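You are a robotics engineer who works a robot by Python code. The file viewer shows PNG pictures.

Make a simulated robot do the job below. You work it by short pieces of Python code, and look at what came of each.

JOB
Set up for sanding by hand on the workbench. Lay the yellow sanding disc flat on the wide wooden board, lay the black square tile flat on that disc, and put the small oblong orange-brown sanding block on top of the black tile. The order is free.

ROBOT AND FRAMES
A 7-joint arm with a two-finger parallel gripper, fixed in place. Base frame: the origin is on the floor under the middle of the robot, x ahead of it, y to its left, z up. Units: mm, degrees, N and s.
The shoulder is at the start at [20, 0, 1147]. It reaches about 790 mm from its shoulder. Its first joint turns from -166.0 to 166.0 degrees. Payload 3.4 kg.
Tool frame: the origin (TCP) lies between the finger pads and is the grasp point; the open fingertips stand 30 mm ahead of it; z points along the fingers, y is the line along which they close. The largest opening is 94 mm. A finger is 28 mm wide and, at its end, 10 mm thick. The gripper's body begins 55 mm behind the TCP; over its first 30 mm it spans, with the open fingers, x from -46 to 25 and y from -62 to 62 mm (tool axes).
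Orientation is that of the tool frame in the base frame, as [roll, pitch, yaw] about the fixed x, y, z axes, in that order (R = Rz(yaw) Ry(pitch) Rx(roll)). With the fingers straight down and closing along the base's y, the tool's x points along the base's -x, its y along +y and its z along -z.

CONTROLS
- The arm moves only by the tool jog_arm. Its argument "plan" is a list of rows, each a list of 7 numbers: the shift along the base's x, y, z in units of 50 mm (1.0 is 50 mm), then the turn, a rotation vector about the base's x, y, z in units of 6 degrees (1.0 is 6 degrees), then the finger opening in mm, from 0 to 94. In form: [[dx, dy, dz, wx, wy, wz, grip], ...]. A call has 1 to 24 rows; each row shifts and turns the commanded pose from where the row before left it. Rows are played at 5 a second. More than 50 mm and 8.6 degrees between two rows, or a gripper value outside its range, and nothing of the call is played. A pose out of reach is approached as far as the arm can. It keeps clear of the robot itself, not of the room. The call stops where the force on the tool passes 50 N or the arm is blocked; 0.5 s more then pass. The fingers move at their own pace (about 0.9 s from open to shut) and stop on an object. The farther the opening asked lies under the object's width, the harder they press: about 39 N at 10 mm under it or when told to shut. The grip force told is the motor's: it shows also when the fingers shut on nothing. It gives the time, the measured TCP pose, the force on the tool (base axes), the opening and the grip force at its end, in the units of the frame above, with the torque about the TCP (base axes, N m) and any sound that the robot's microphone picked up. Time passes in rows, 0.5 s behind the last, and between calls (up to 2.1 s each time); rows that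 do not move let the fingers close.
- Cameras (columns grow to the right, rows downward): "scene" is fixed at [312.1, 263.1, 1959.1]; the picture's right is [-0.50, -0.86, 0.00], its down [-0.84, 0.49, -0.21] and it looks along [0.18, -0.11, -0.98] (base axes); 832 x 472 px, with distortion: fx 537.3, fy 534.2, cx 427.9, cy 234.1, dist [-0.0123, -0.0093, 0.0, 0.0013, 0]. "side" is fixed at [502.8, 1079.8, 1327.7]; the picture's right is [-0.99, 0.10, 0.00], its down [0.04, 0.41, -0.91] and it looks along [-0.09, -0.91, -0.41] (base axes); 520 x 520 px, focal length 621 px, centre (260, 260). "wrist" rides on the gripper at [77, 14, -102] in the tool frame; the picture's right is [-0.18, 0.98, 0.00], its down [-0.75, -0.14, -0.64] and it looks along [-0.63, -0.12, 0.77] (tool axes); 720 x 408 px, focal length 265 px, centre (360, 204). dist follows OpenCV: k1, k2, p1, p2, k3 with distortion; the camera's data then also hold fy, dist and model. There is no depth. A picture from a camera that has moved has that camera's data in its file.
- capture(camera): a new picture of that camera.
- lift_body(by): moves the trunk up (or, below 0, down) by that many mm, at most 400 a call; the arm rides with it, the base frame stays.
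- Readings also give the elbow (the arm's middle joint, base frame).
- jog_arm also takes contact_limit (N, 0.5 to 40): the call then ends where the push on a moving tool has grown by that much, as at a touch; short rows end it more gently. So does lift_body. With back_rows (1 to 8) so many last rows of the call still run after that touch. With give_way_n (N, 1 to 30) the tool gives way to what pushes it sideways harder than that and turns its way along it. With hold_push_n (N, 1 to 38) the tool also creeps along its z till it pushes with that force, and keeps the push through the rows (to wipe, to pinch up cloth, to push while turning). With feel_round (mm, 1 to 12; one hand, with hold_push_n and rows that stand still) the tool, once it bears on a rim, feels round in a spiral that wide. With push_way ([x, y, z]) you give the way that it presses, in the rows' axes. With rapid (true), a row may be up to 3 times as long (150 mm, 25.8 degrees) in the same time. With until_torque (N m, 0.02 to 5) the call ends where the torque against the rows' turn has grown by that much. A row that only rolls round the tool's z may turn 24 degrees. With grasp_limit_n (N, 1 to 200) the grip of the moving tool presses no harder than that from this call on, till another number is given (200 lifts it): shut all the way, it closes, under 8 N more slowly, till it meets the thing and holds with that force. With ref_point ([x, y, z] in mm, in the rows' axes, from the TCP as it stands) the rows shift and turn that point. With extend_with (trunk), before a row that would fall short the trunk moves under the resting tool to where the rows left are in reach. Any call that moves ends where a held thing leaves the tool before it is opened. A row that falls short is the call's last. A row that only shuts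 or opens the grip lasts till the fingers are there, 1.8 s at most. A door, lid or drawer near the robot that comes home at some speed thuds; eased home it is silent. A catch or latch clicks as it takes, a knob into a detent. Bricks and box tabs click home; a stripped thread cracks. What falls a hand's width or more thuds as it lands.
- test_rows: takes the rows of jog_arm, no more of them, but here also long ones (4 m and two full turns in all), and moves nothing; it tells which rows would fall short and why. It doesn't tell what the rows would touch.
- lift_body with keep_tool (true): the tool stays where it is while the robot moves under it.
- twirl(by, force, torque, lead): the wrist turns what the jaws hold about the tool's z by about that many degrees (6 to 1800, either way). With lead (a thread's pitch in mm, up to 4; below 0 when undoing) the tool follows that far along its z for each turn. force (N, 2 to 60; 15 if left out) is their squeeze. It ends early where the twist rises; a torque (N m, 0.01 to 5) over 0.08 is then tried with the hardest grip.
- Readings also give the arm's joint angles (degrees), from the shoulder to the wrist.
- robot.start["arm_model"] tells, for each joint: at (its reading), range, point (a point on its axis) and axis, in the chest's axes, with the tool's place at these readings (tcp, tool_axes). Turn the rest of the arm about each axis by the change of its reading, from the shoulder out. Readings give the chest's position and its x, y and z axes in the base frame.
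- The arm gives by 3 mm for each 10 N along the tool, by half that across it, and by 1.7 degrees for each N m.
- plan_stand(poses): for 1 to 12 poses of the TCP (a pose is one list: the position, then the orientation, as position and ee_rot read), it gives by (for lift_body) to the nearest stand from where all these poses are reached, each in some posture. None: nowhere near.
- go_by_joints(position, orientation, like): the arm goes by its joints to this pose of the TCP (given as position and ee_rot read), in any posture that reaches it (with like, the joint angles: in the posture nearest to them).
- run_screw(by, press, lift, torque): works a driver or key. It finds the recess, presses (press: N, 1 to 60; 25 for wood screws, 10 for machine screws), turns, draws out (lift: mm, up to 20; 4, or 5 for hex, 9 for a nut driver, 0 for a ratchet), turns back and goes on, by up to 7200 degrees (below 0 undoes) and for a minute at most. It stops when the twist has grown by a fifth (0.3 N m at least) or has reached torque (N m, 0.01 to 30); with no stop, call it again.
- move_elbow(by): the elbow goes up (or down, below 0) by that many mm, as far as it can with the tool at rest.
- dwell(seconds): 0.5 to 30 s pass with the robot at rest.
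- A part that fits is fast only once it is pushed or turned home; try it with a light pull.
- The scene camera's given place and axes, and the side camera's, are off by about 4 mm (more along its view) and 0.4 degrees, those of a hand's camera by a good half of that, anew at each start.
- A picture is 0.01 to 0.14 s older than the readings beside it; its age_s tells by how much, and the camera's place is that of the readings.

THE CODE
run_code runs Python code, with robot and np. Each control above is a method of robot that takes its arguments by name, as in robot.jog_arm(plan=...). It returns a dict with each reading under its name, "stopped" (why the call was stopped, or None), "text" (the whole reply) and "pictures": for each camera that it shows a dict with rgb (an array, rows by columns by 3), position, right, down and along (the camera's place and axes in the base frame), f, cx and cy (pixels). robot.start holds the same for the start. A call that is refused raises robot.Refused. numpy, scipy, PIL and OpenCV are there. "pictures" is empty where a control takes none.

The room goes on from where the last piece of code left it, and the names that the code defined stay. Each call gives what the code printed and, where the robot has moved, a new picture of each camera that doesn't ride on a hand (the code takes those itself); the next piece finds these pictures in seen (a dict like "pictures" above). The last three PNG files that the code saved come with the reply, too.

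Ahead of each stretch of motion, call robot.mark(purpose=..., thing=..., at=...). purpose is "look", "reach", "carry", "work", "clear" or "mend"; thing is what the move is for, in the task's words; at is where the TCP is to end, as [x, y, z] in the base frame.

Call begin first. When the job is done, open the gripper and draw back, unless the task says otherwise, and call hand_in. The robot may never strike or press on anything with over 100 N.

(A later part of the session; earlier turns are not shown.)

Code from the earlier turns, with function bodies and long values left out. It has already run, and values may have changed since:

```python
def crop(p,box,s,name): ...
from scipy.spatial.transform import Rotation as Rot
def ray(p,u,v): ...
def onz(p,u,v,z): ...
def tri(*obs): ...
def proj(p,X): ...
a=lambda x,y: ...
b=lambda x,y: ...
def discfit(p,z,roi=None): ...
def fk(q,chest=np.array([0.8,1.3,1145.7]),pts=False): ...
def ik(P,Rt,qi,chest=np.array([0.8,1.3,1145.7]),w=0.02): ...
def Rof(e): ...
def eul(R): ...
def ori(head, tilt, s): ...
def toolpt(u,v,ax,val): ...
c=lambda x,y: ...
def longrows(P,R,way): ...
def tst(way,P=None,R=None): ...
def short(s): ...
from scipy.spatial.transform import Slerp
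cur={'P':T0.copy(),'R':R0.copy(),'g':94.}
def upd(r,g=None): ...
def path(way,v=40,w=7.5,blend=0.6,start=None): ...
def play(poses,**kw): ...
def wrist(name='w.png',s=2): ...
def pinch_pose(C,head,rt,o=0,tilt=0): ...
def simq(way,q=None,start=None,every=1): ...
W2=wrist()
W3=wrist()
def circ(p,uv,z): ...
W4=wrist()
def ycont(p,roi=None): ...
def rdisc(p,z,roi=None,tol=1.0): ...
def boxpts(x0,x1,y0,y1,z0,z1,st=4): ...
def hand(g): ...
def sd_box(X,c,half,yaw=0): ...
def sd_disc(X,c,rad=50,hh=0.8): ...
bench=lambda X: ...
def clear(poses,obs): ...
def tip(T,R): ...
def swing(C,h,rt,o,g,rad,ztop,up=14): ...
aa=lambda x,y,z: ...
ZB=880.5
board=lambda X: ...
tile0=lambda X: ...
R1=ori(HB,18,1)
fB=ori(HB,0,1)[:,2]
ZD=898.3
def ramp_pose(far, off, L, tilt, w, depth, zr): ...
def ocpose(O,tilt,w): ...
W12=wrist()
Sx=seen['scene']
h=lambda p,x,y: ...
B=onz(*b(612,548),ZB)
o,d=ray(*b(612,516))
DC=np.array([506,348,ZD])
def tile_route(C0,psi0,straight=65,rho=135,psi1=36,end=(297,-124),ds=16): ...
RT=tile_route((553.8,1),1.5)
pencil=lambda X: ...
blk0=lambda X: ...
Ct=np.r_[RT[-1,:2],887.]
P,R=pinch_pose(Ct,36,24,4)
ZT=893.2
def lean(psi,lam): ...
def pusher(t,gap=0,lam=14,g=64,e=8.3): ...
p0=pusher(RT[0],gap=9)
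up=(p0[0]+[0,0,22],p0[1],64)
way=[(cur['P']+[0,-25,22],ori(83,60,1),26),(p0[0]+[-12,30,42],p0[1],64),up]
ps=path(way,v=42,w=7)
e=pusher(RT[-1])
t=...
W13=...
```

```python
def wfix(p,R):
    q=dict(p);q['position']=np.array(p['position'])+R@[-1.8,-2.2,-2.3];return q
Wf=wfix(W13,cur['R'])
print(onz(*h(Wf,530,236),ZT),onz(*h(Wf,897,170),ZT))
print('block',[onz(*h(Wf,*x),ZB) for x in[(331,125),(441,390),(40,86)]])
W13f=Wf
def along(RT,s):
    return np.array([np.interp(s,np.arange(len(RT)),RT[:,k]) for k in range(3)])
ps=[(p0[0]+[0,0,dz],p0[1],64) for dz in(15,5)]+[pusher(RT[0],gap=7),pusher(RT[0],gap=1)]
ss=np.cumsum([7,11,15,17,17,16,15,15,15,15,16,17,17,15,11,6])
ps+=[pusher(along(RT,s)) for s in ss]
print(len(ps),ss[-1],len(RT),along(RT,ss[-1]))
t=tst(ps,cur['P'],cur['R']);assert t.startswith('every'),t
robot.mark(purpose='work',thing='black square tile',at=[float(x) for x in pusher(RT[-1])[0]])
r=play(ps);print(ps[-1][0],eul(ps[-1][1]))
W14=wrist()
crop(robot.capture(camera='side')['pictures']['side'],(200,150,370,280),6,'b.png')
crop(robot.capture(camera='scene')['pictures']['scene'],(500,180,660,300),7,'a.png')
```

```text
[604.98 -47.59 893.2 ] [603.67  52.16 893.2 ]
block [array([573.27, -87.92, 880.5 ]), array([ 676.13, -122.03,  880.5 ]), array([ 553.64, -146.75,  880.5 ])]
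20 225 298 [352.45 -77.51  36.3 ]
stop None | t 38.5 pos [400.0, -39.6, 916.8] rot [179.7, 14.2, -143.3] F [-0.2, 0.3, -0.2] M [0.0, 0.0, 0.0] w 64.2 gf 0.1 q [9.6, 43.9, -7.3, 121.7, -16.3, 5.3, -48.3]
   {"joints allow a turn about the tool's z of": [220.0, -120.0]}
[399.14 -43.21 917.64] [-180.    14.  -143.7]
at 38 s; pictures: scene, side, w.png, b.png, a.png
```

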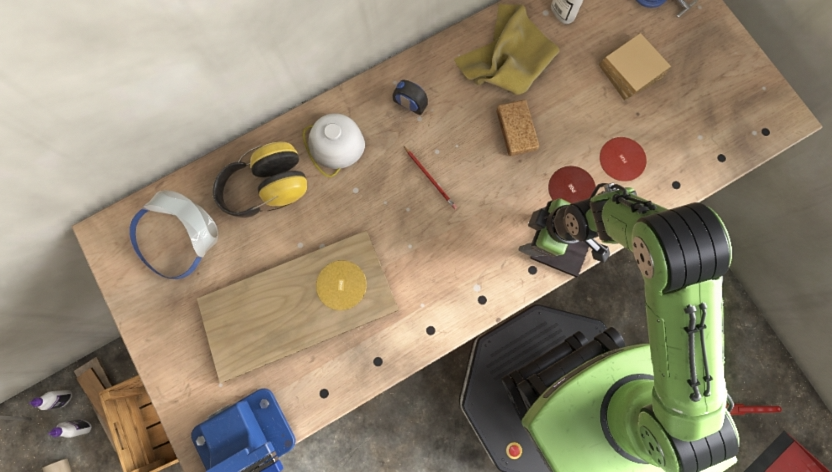

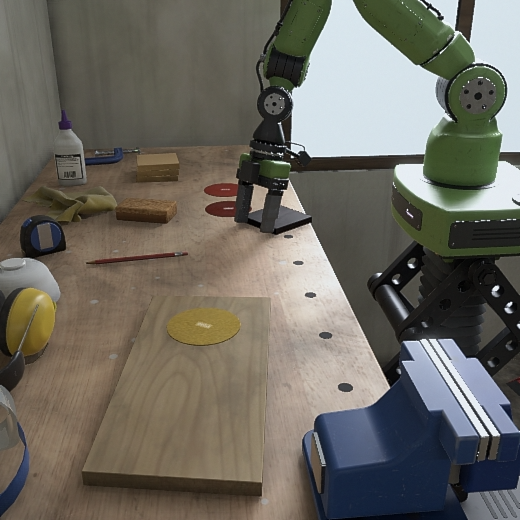

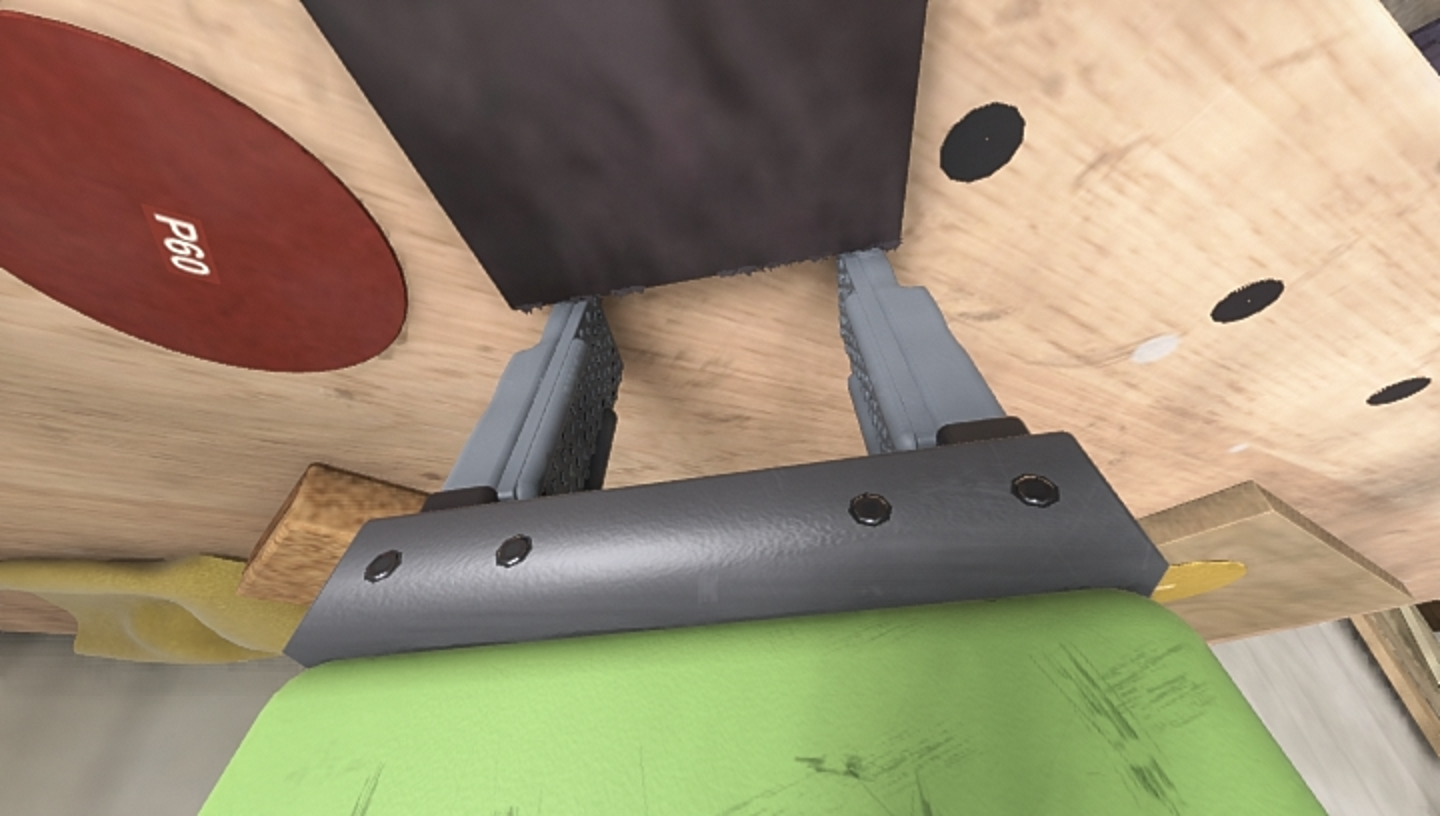

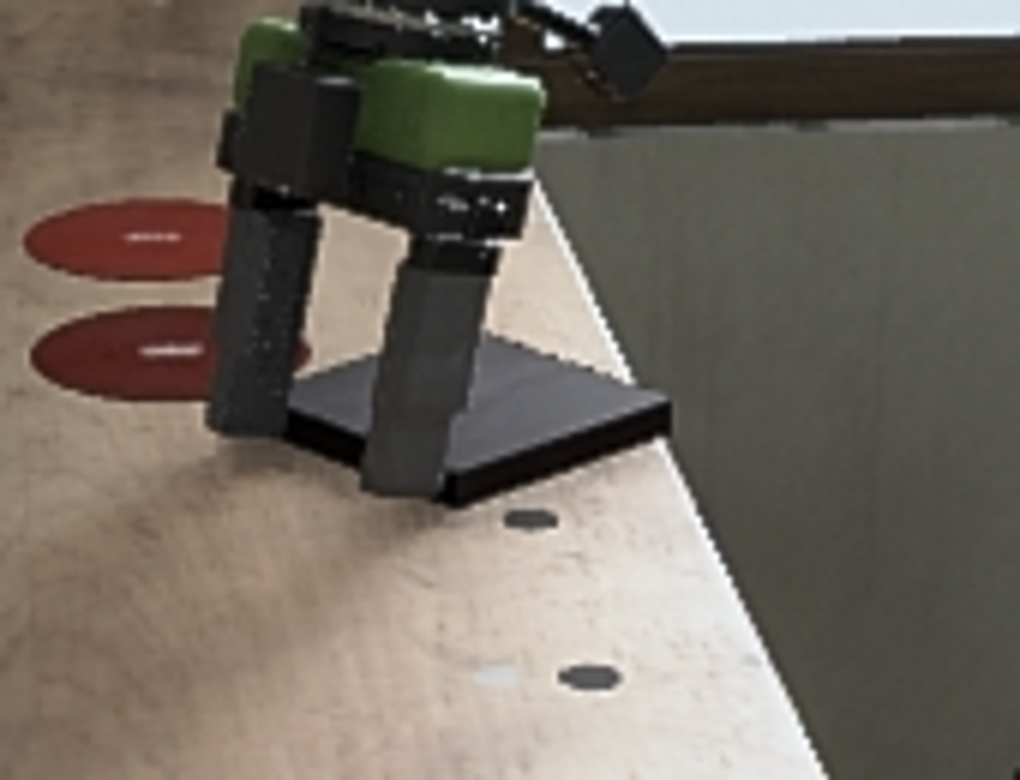

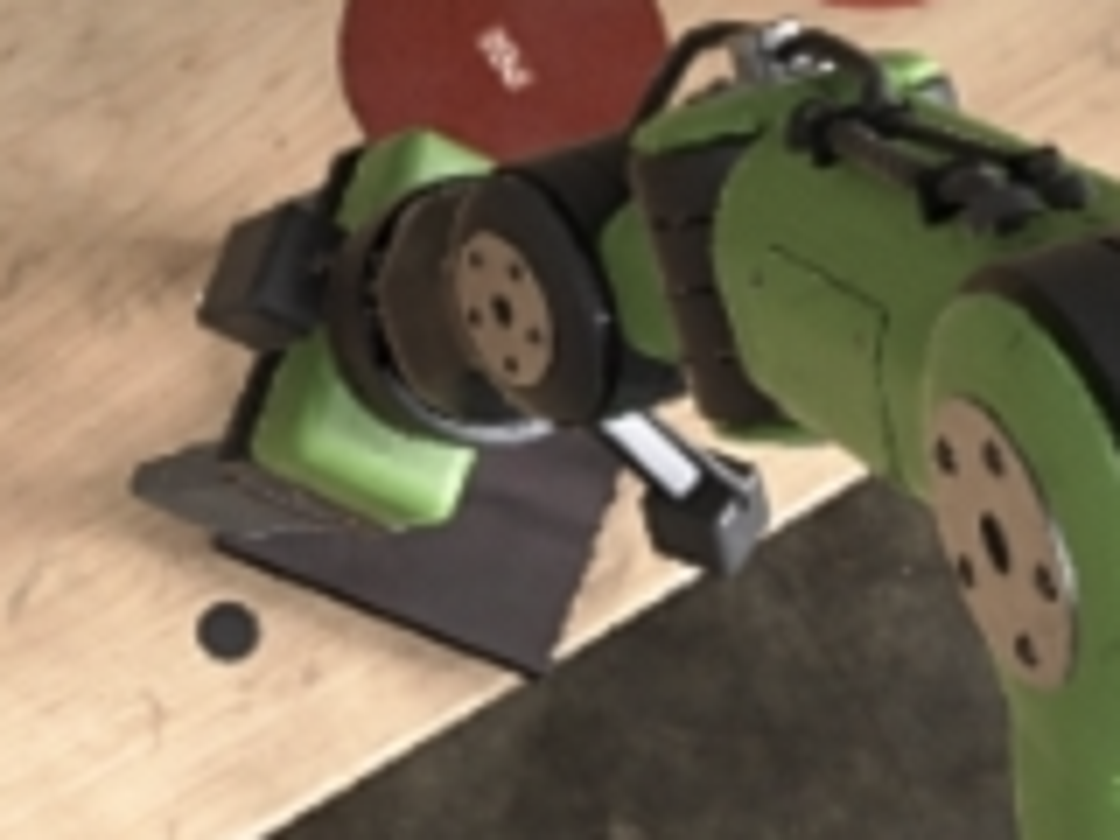

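```python
Wf=wfix(W14,cur['R']);A,B=onz(*h(Wf,512,309),ZT),onz(*h(Wf,902,243),ZT)
psi=np.degrees(np.arctan2(*(B-A)[1::-1]))-90;f=np.array([np.cos(np.radians(psi)),np.sin(np.radians(psi)),0])
Cn=(A+B)/2-f*49.7;print(A,B,np.linalg.norm(A-B),psi,Cn,'hole',onz(*h(Wf,982,142),ZB),'edge',onz(*h(Wf,1382,2),ZB))
Sx=seen['scene'];aa=lambda x,y,z:onz(Sx,500+x/7-0.5,180+y/7-0.5,z)
print('scene corner',aa(552,668,ZT),aa(541,680,ZB),'edge',aa(700,568,ZB),aa(400,755,ZB))
dx=Cn[0]-298;assert 50<dx<60,dx
tgt=cur['P']+[-dx,-dx*np.tan(np.radians(40)),0]
r=play(path([(tgt,lean(36,14),64)],v=13,blend=0.6));print(tgt)
W15=wrist()
crop(robot.capture(camera='side')['pictures']['side'],(200,150,370,280),6,'b.png')
crop(robot.capture(camera='scene')['pictures']['scene'],(520,200,680,320),7,'a.png')
```

```text
[422.96 -88.59 893.2 ] [363.21  -7.05 893.2 ] 101.09065221519565 36.23150527913984 [353.   -77.19 893.2 ] hole [339.68   0.24 880.5 ] edge [285.64  50.77 880.5 ]
scene corner [287.39 -70.5  893.2 ] [285.77 -69.78 880.5 ] edge [ 289.88 -127.94  880.5 ] [288.06 -22.7  880.5 ]
stop None | t 40.3 pos [344.5, -86.1, 917.0] rot [-180.0, 13.8, -144.0] F [0.8, 1.1, 0.4] M [0.03, -0.01, -0.02] w 64.2 gf 0.1 q [17.8, 41.6, -10.9, 131.5, -19.3, 0.4, -60.1]
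   {"joints allow a turn about the tool's z of": [230.0, -110.0]}
[345.   -85.75 916.8 ]
at 40 s; pictures: scene, side, w.png, b.png, a.png
```

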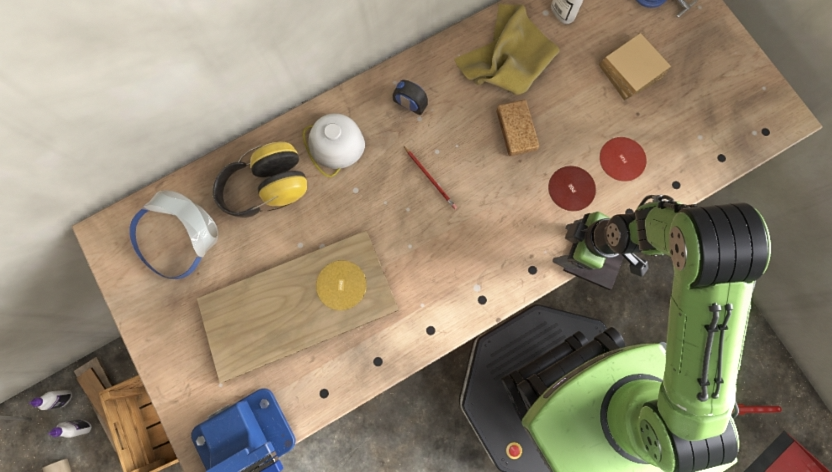

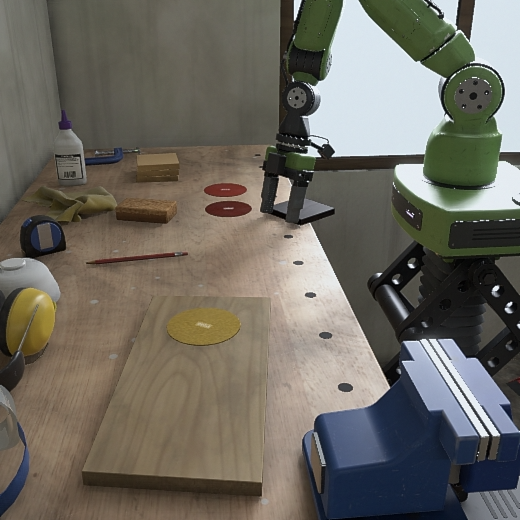

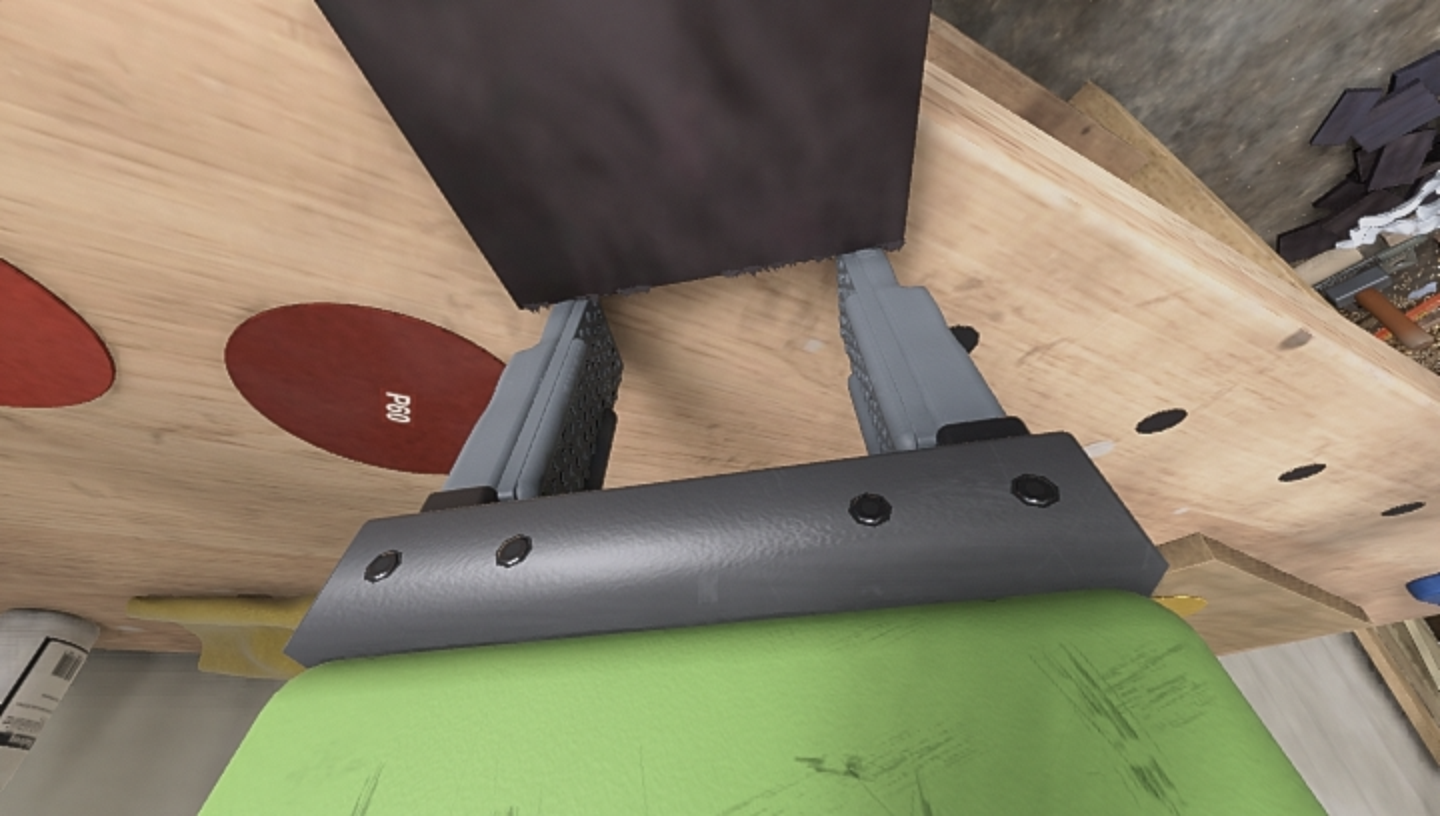

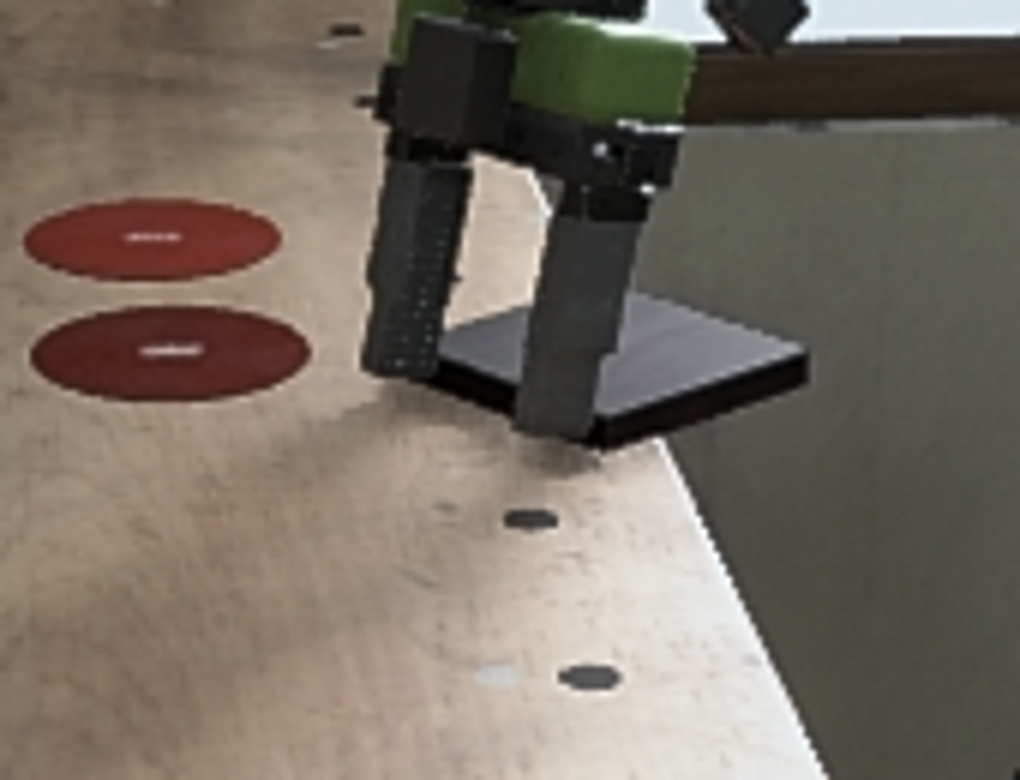

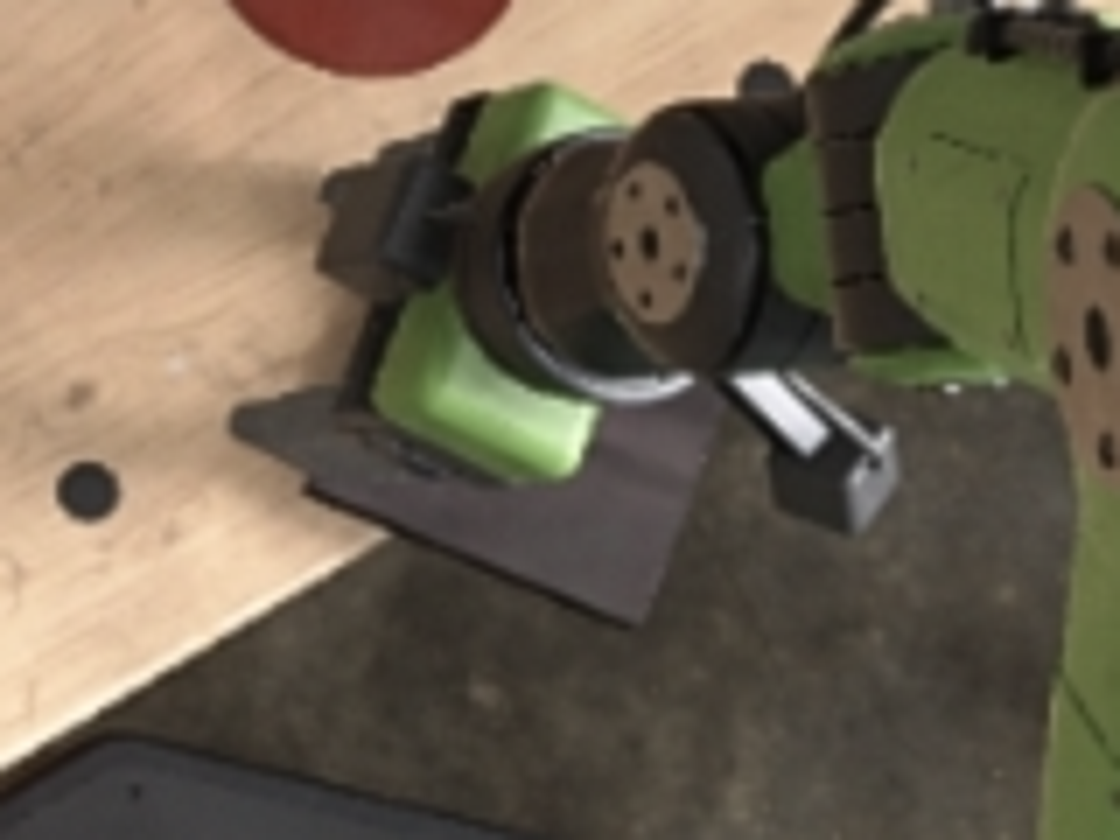

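```python
Wf=wfix(W15,cur['R']);A,B=onz(*h(Wf,521,308),ZT),onz(*h(Wf,905,243),ZT)
psi=np.degrees(np.arctan2(*(B-A)[1::-1]))-90;f=np.array([np.cos(np.radians(psi)),np.sin(np.radians(psi)),0]);l=np.array([-f[1],f[0],0])
Ct=(A+B)/2-f*50;print(A,B,np.linalg.norm(A-B),psi,Ct)
Sx=seen['scene'];aa=lambda x,y,z:onz(Sx,520+x/7-0.5,200+y/7-0.5,z)
print('scene corner',aa(642,624,ZT),aa(302,491,ZB),'edge',aa(390,537,ZB))
Ct[2]=887.3
tile1=lambda X:sd_box(X,Ct,np.array([50.5,50.5,6.6]),psi)
O=5;Bc=Ct+l*O
def tp(head,tilt,back,z,g):
    R=ori(head,tilt,1);T=Bc-f*back;T[2]=z;return (tip(T,R),R,g)
Rend=ori(psi,0,1);Rm=ori(psi,28,1)
sl=Slerp([0,1],Rot.from_matrix([cur['R'],Rm]))
def sp(k,back,z,g):
    R=sl(k).as_matrix();T=Bc-f*back;T[2]=z;return (tip(T,R),R,g)
way=[(cur['P']+f*5+[0,0,26],cur['R'],60),sp(0.5,5,928,42),sp(1,56,922,36),tp(psi,0,62,887.5,36)]
ps=path(way,v=16,w=7.6);print(len(ps))
clear(ps,{'bench':bench,'tile':tile1})
P,R=pinch_pose(Ct,psi,25,O)
t=tst(ps+[(P,R,30)],cur['P'],cur['R']);print(t)
simq(way,q=r['joint angles'])
```

```text
[ 368.1  -134.13  893.2 ] [309.32 -52.31 893.2 ] 100.74259870803914 35.69546353734583 [ 298.1  -122.39  893.2 ]
scene corner [ 231.36 -111.58  893.2 ] [312.21 -53.01 880.5 ] edge [288.11 -67.53 880.5 ]
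21
bench [5, 16, 26, 27, 26, 25, 24, 24, 25, 26, 26, 27, 27, 29, 34, 38, 36, 32, 32, 32, 32]
tile [1, 5, 13, 14, 13, 12, 11, 11, 12, 11, 9, 7, 5, 7, 11, 15, 13, 11, 12, 15, 16]
every row is in reach
[349. -83. 943.] [ 16.  37. -11. 131. -19.   5. -58.] 0.0 elbow [ 230.  -70. 1383.] wrist [ 309. -112. 1142.]
[ 279. -136.  951.] [ 52.  45. -14. 133. -47.  16. -50.] 0.0 elbow [ 169. -204. 1349.] wrist [ 200. -238. 1111.]
[ 228. -166.  936.] [ 79.  64. -15. 133. -65.  21. -32.] 0.0 elbow [  70. -300. 1258.] wrist [  81. -272. 1032.]
[ 220. -172.  888.] [ 94.  94.  -4. 105. -79.  38. -24.] 0.0 elbow [  -5. -319. 1092.] wrist [  54. -292.  888.]
at 40 s; pictures: scene, side
```

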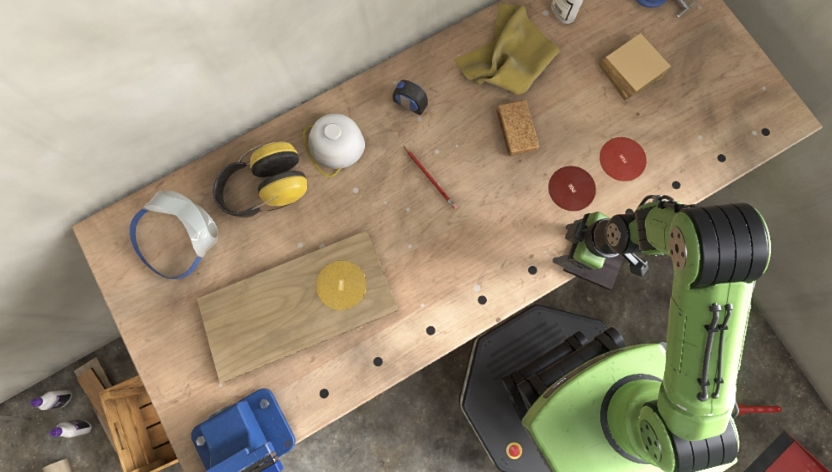

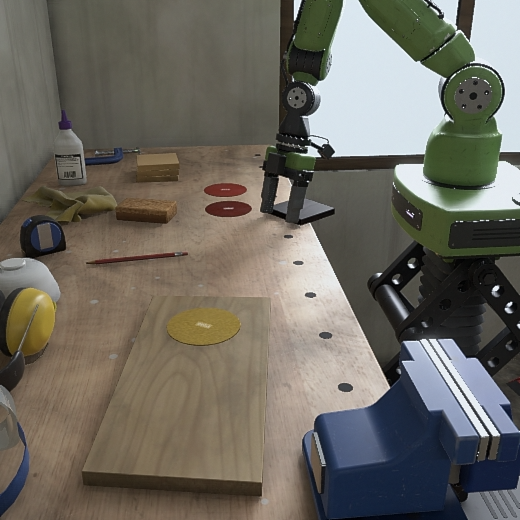

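```python
way=[(cur['P']+f*6+[0,0,32],cur['R'],56),sp(0.5,8,940,38),sp(1,62,934,36),tp(psi,0,63,887.5,36)]
ps=path(way,v=17,w=7.6);print(len(ps))
clear(ps,{'bench':bench,'tile':tile1})
t=tst(ps+[(P,R,30)],cur['P'],cur['R']);print(t);assert t.startswith('every')
robot.mark(purpose='reach',thing='black square tile',at=[float(x) for x in P])
r=play(ps);print(ps[-1][0],eul(ps[-1][1]))
W16=wrist()
crop(robot.capture(camera='side')['pictures']['side'],(260,160,410,260),7,'b.png')
crop(robot.capture(camera='scene')['pictures']['scene'],(540,200,700,320),7,'a.png')
```

```text
22
bench [5, 16, 30, 34, 34, 34, 34, 35, 36, 38, 39, 40, 40, 40, 42, 46, 47, 41, 36, 33, 33, 32]
tile [1, 5, 17, 21, 21, 21, 21, 22, 23, 25, 23, 21, 19, 19, 21, 24, 25, 19, 15, 13, 16, 16]
every row is in reach
stop None | t 45.8 pos [218.7, -172.9, 887.4] rot [90.2, -0.2, 125.6] F [0.5, -1.0, 0.3] M [-0.03, 0.0, 0.0] w 35.4 gf 0.1 q [100.0, 92.8, 3.6, 106.6, -67.8, 41.3, -26.4]
   {"joints allow a turn about the tool's z of": [210.0, -140.0]}
[ 219.66 -172.6   887.5 ] [ 90.    0.  125.7]
at 46 s; pictures: scene, side, w.png, b.png, a.png
```

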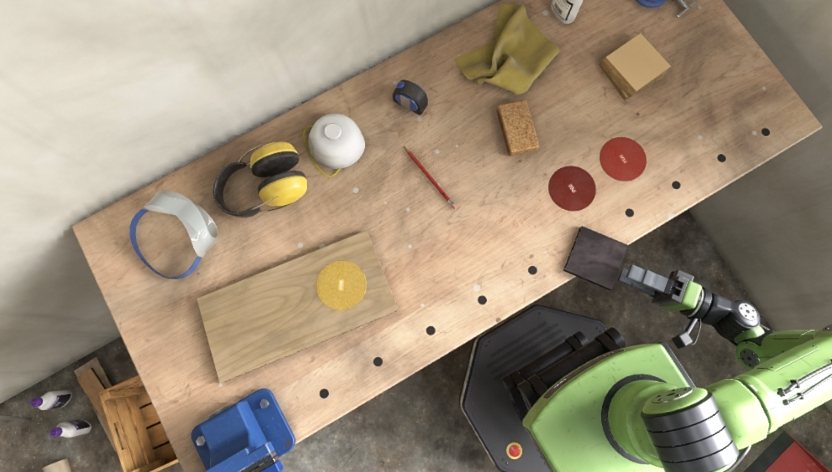

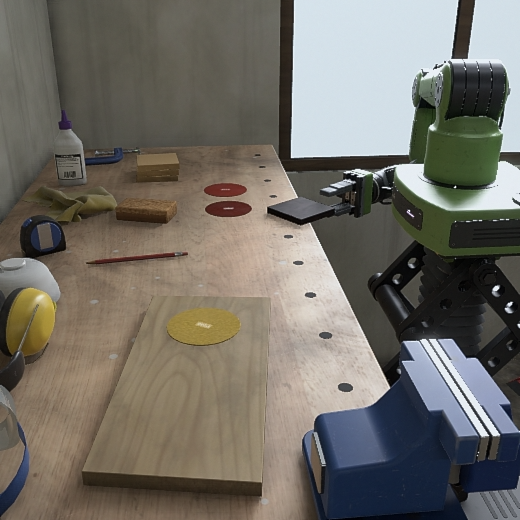

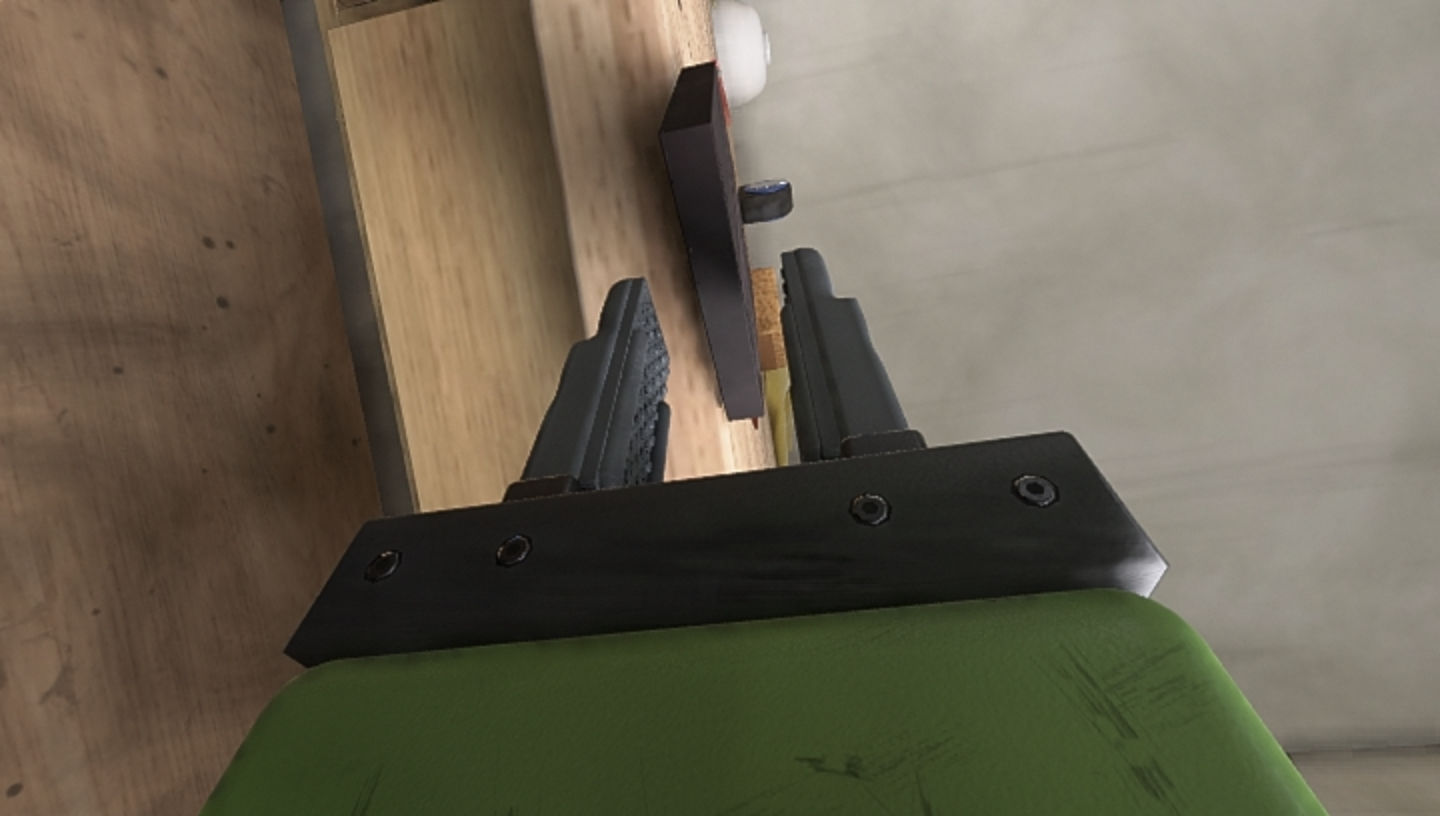

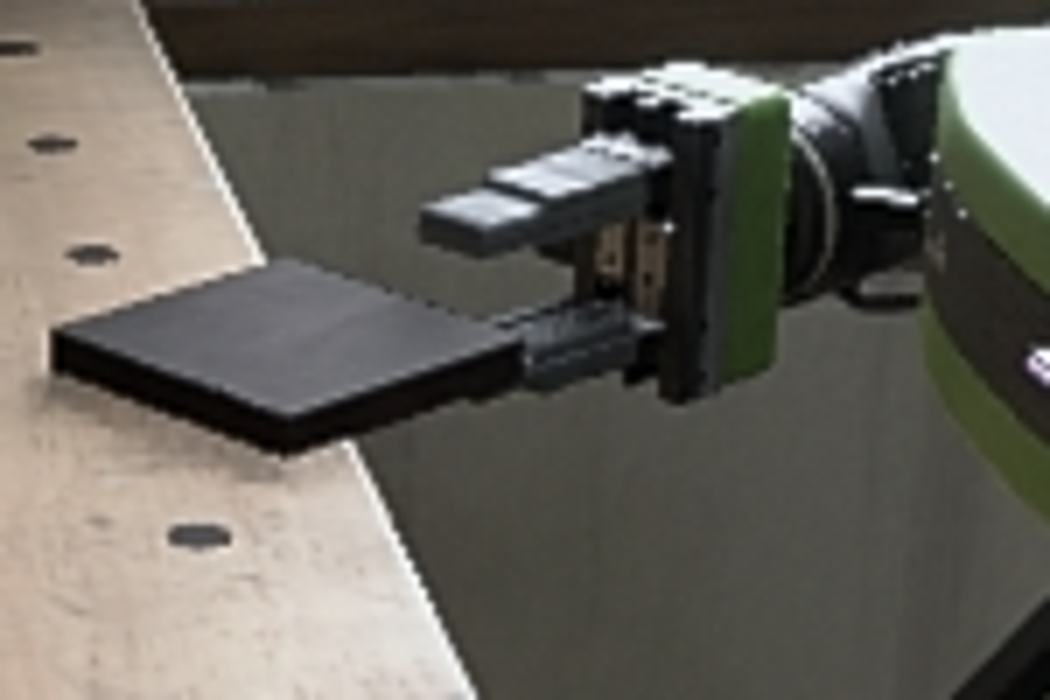

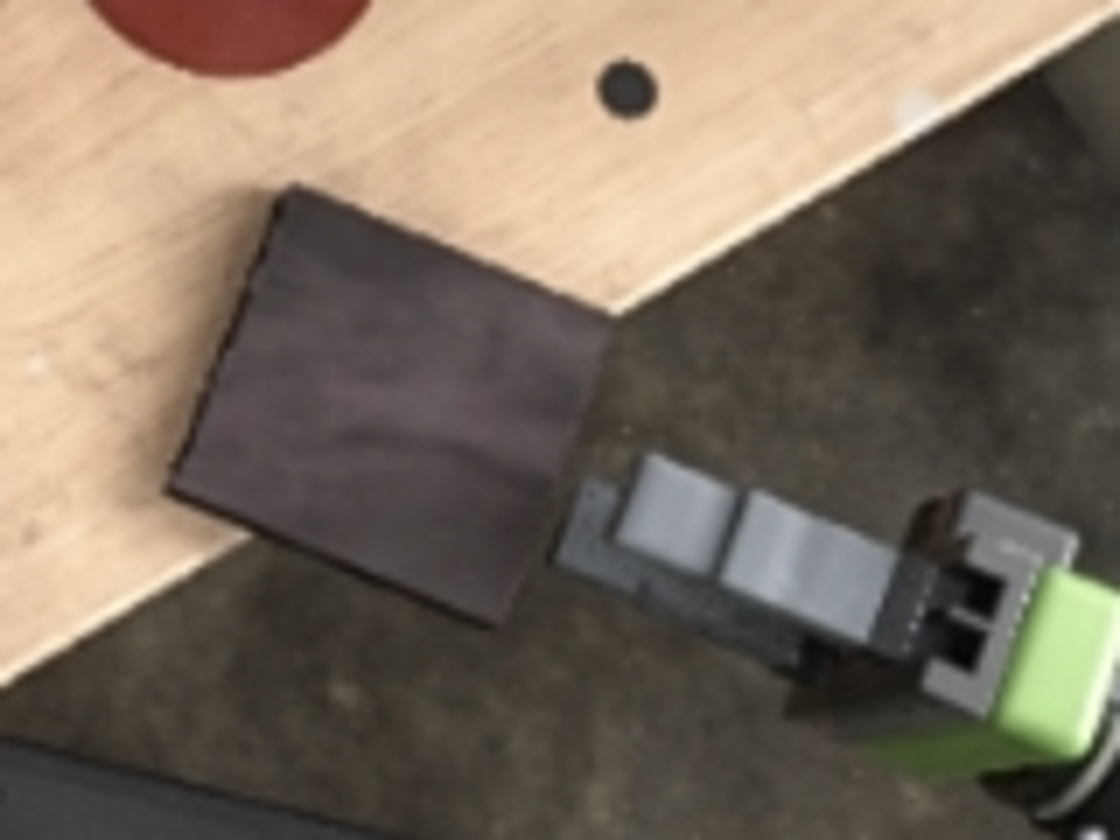

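```python
Sx=seen['scene'];aa=lambda x,y,z:onz(Sx,540+x/7-0.5,200+y/7-0.5,z)
tc=np.array([aa(*x,ZT) for x in[(295,183),(614,320),(502,624),(177,484)]]);print(tc,tc.mean(0),np.linalg.norm(tc-np.roll(tc,1,0),axis=1))
print('lower tip',aa(586,479,869.7),aa(553,563,869.7),'model',cur['P']+cur['R']@[-14,-17.7,30],cur['P']+cur['R']@[14,-17.7,30])
Wf=wfix(W16,cur['R'])
for uv in[(660,132),(711,123),(728,420),(757,416)]:
    o,d=ray(*h(Wf,*uv));X=o+d*((Ct-f*50-o)@f)/(d@f);print(uv,X,(X-Ct)@l)
P,R=pinch_pose(Ct,psi,24.5,O);P[2]=887.6
print('corner x at end',(P+R@[-14,0,30])[0])
r=play(path([(P,R,26)],v=13,blend=0.4)+[(P,R,0),(P,R,0)]);print(P)
W17=wrist()
crop(robot.capture(camera='scene')['pictures']['scene'],(540,200,700,320),7,'a.png')
ttool=cur['R'].T@(Ct-cur['P']);print(ttool)
```

```text
[[ 368.74 -132.78  893.2 ]
 [ 288.14 -189.68  893.2 ]
 [ 231.36 -111.58  893.2 ]
 [ 311.74  -54.11  893.2 ]] [ 299.99 -122.03  893.2 ] [97.15 98.66 96.55 98.81]
lower tip [ 252.48 -165.29  869.7 ] [ 236.86 -142.81  869.7 ] model [ 251.16 -166.81  869.55] [ 234.86 -144.04  869.64]
(660, 132) [ 227.62 -109.99  879.69] 51.19343235055514
(711, 123) [ 227.84 -110.3   892.74] 50.81547893647817
(728, 420) [ 285.06 -189.94  879.45] -47.242851257613644
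(757, 416) [ 285.07 -189.95  890.27] -47.26384978848582
corner x at end 283.454778603082
stop None | t 48.1 pos [251.4, -149.7, 890.4] rot [90.0, 0.2, 125.5] F [0.2, -0.5, -0.2] M [-0.05, 0.05, -0.02] w 13.3 gf 38.6 q [95.0, 93.5, 5.1, 111.1, -66.1, 34.6, -30.5]
   {'mean force': [0.09, -0.07, 0.47], "joints allow a turn about the tool's z of": [210.0, -140.0]}
[ 250.92 -150.13  887.6 ]
[-4.88 -3.12 53.88]
at 48 s; pictures: scene, side, w.png, a.png
```

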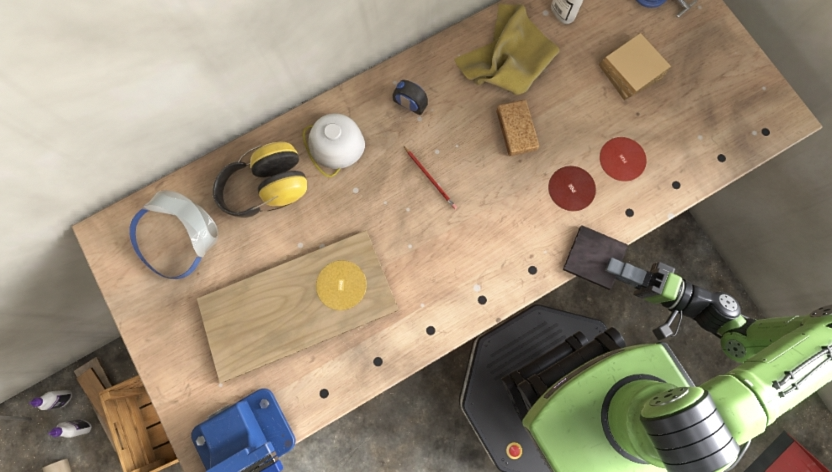

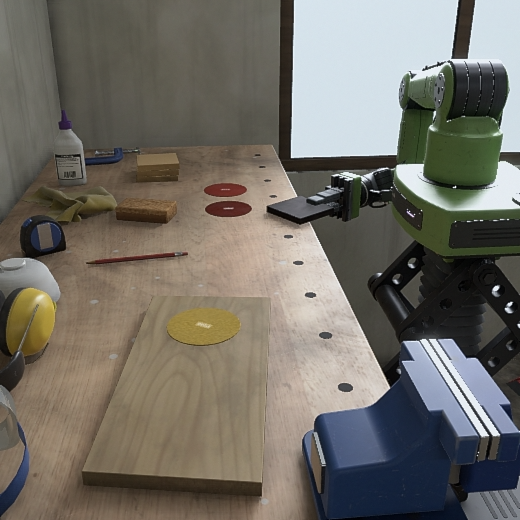

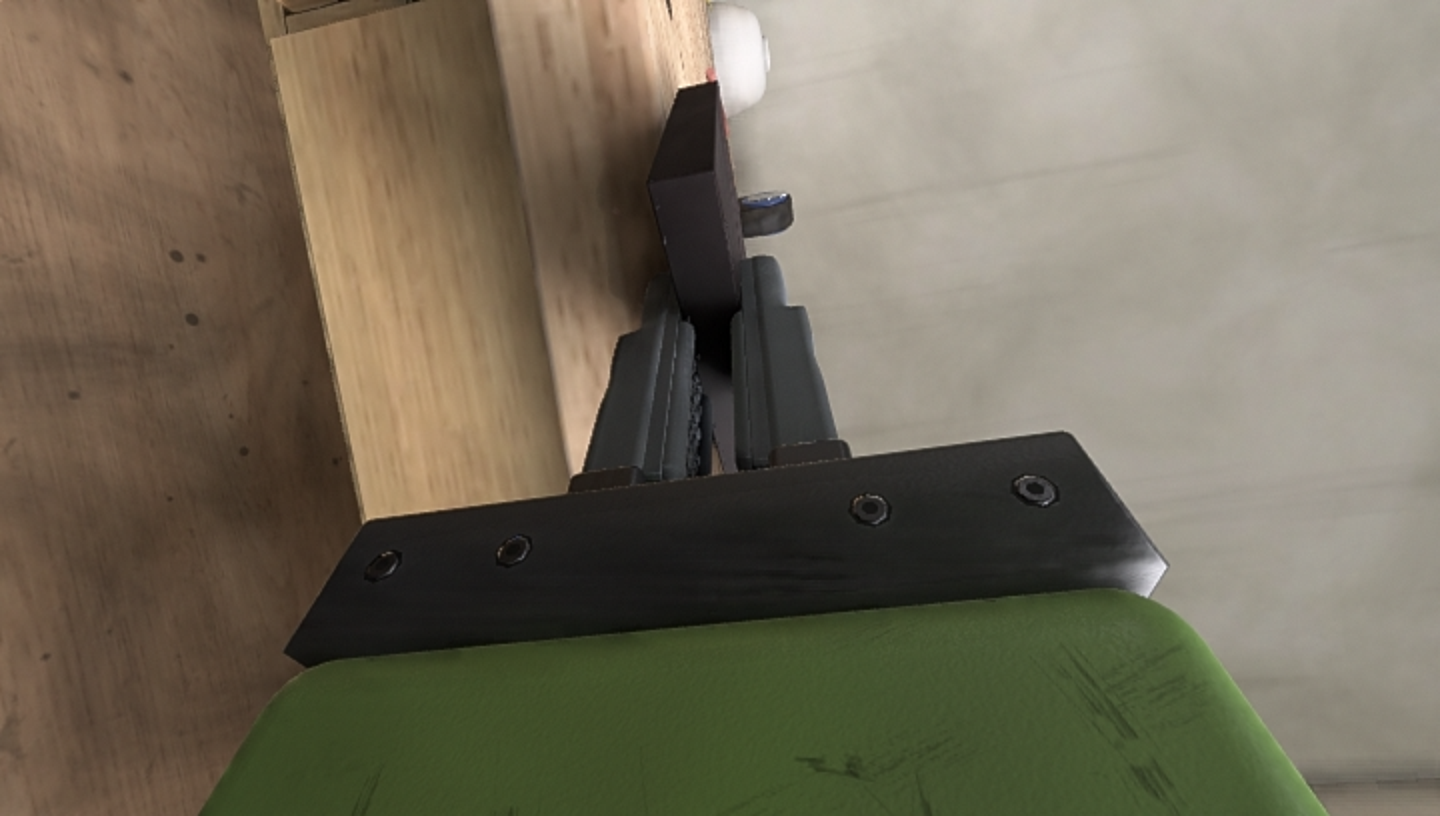

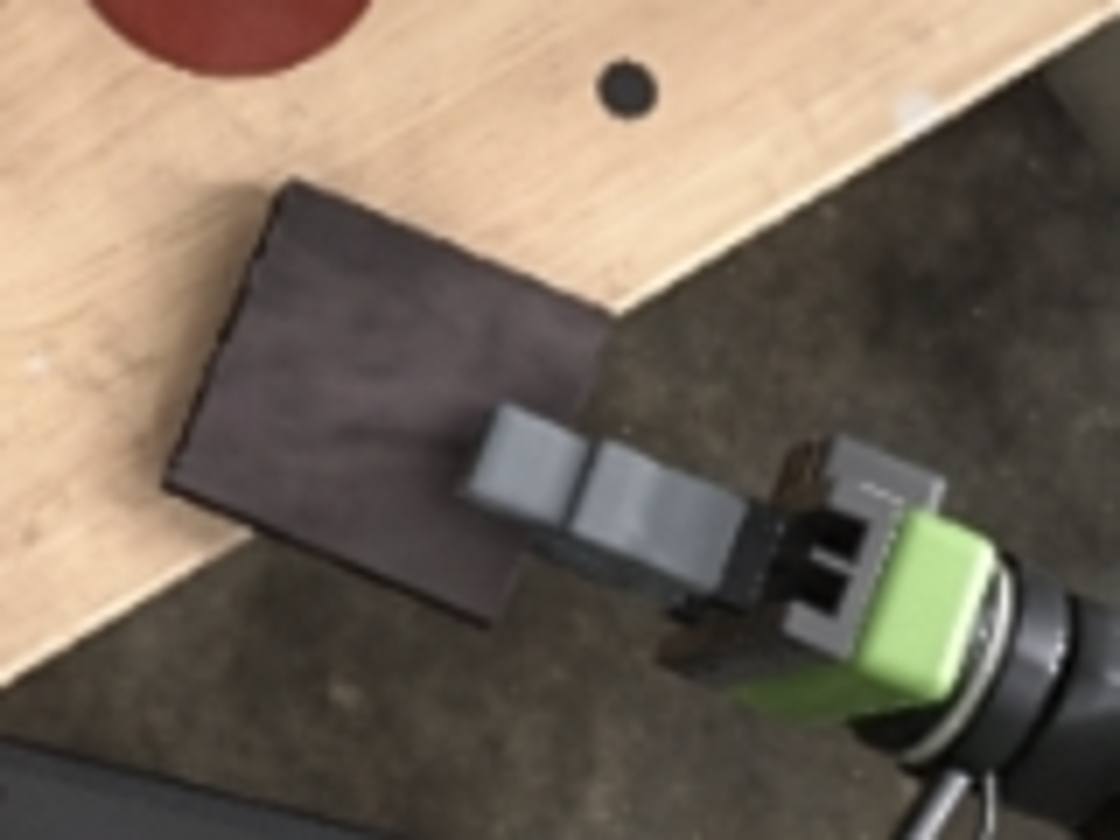

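```python
ttool=np.array([-5,0,55.5]);TH=13.6
print('disc now',rdisc(seen['scene'],ZD+1.4,(305,250,375,320),2))
farT=DC+fB*47.5+[0,0,1.4]
Pt=farT-R1@(ttool+[0,-TH/2,49.3])
P=cur['P'];R=cur['R']
way=[(P+[-3,-2,28],R,0),(P+[12,0,66],ori(40,10,1),0),([400,-78,988],ori(66,18,1),0),(Pt+[-6,-30,38],R1,0),(Pt+[0,0,14],R1,0)]
ps=path(way,v=36,w=6);print(len(ps))
clear(ps,{'bench':bench,'board':board})
print('far edge z',[int((p+R_@(ttool+[0,-7,50]))[2]) for p,R_,g in ps])
t=tst(ps,cur['P'],cur['R']);print(t);assert t.startswith('every')
robot.mark(purpose='carry',thing='black square tile',at=[float(x) for x in Pt])
r=play(ps);print(ps[-1][0],eul(R1))
W18=wrist()
crop(robot.capture(camera='side')['pictures']['side'],(130,200,300,360),6,'b.png')
crop(robot.capture(camera='scene')['pictures']['scene'],(280,220,440,340),7,'a.png')
```

```text
disc now (array([509.01, 348.4 ]), np.float64(98.12485387964999), np.float64(1.0))
21
bench [4, 24, 45, 47, 47, 55, 64, 72, 76, 76, 75, 73, 72, 71, 70, 69, 68, 66, 58, 45, 42]
board [416, 417, 416, 409, 390, 369, 350, 332, 307, 274, 241, 208, 175, 142, 112, 85, 65, 59, 50, 38, 35]
far edge z [887, 906, 921, 930, 935, 939, 942, 946, 947, 947, 945, 944, 943, 942, 941, 940, 939, 937, 928, 916, 913]
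every row is in reach
stop None | t 53.4 pos [492.5, 299.4, 949.2] rot [108.0, -0.2, 171.9] F [0.1, 0.7, -1.1] M [-0.07, -0.01, 0.0] w 13.3 gf 38.7 q [12.2, 81.5, 36.2, 82.5, -37.4, 12.5, 11.5]
   {"joints allow a turn about the tool's z of": [210.0, -210.0]}
[493.91 299.16 952.55] [108.    0.  171.8]
at 53 s; pictures: scene, side, w.png, b.png, a.png
```

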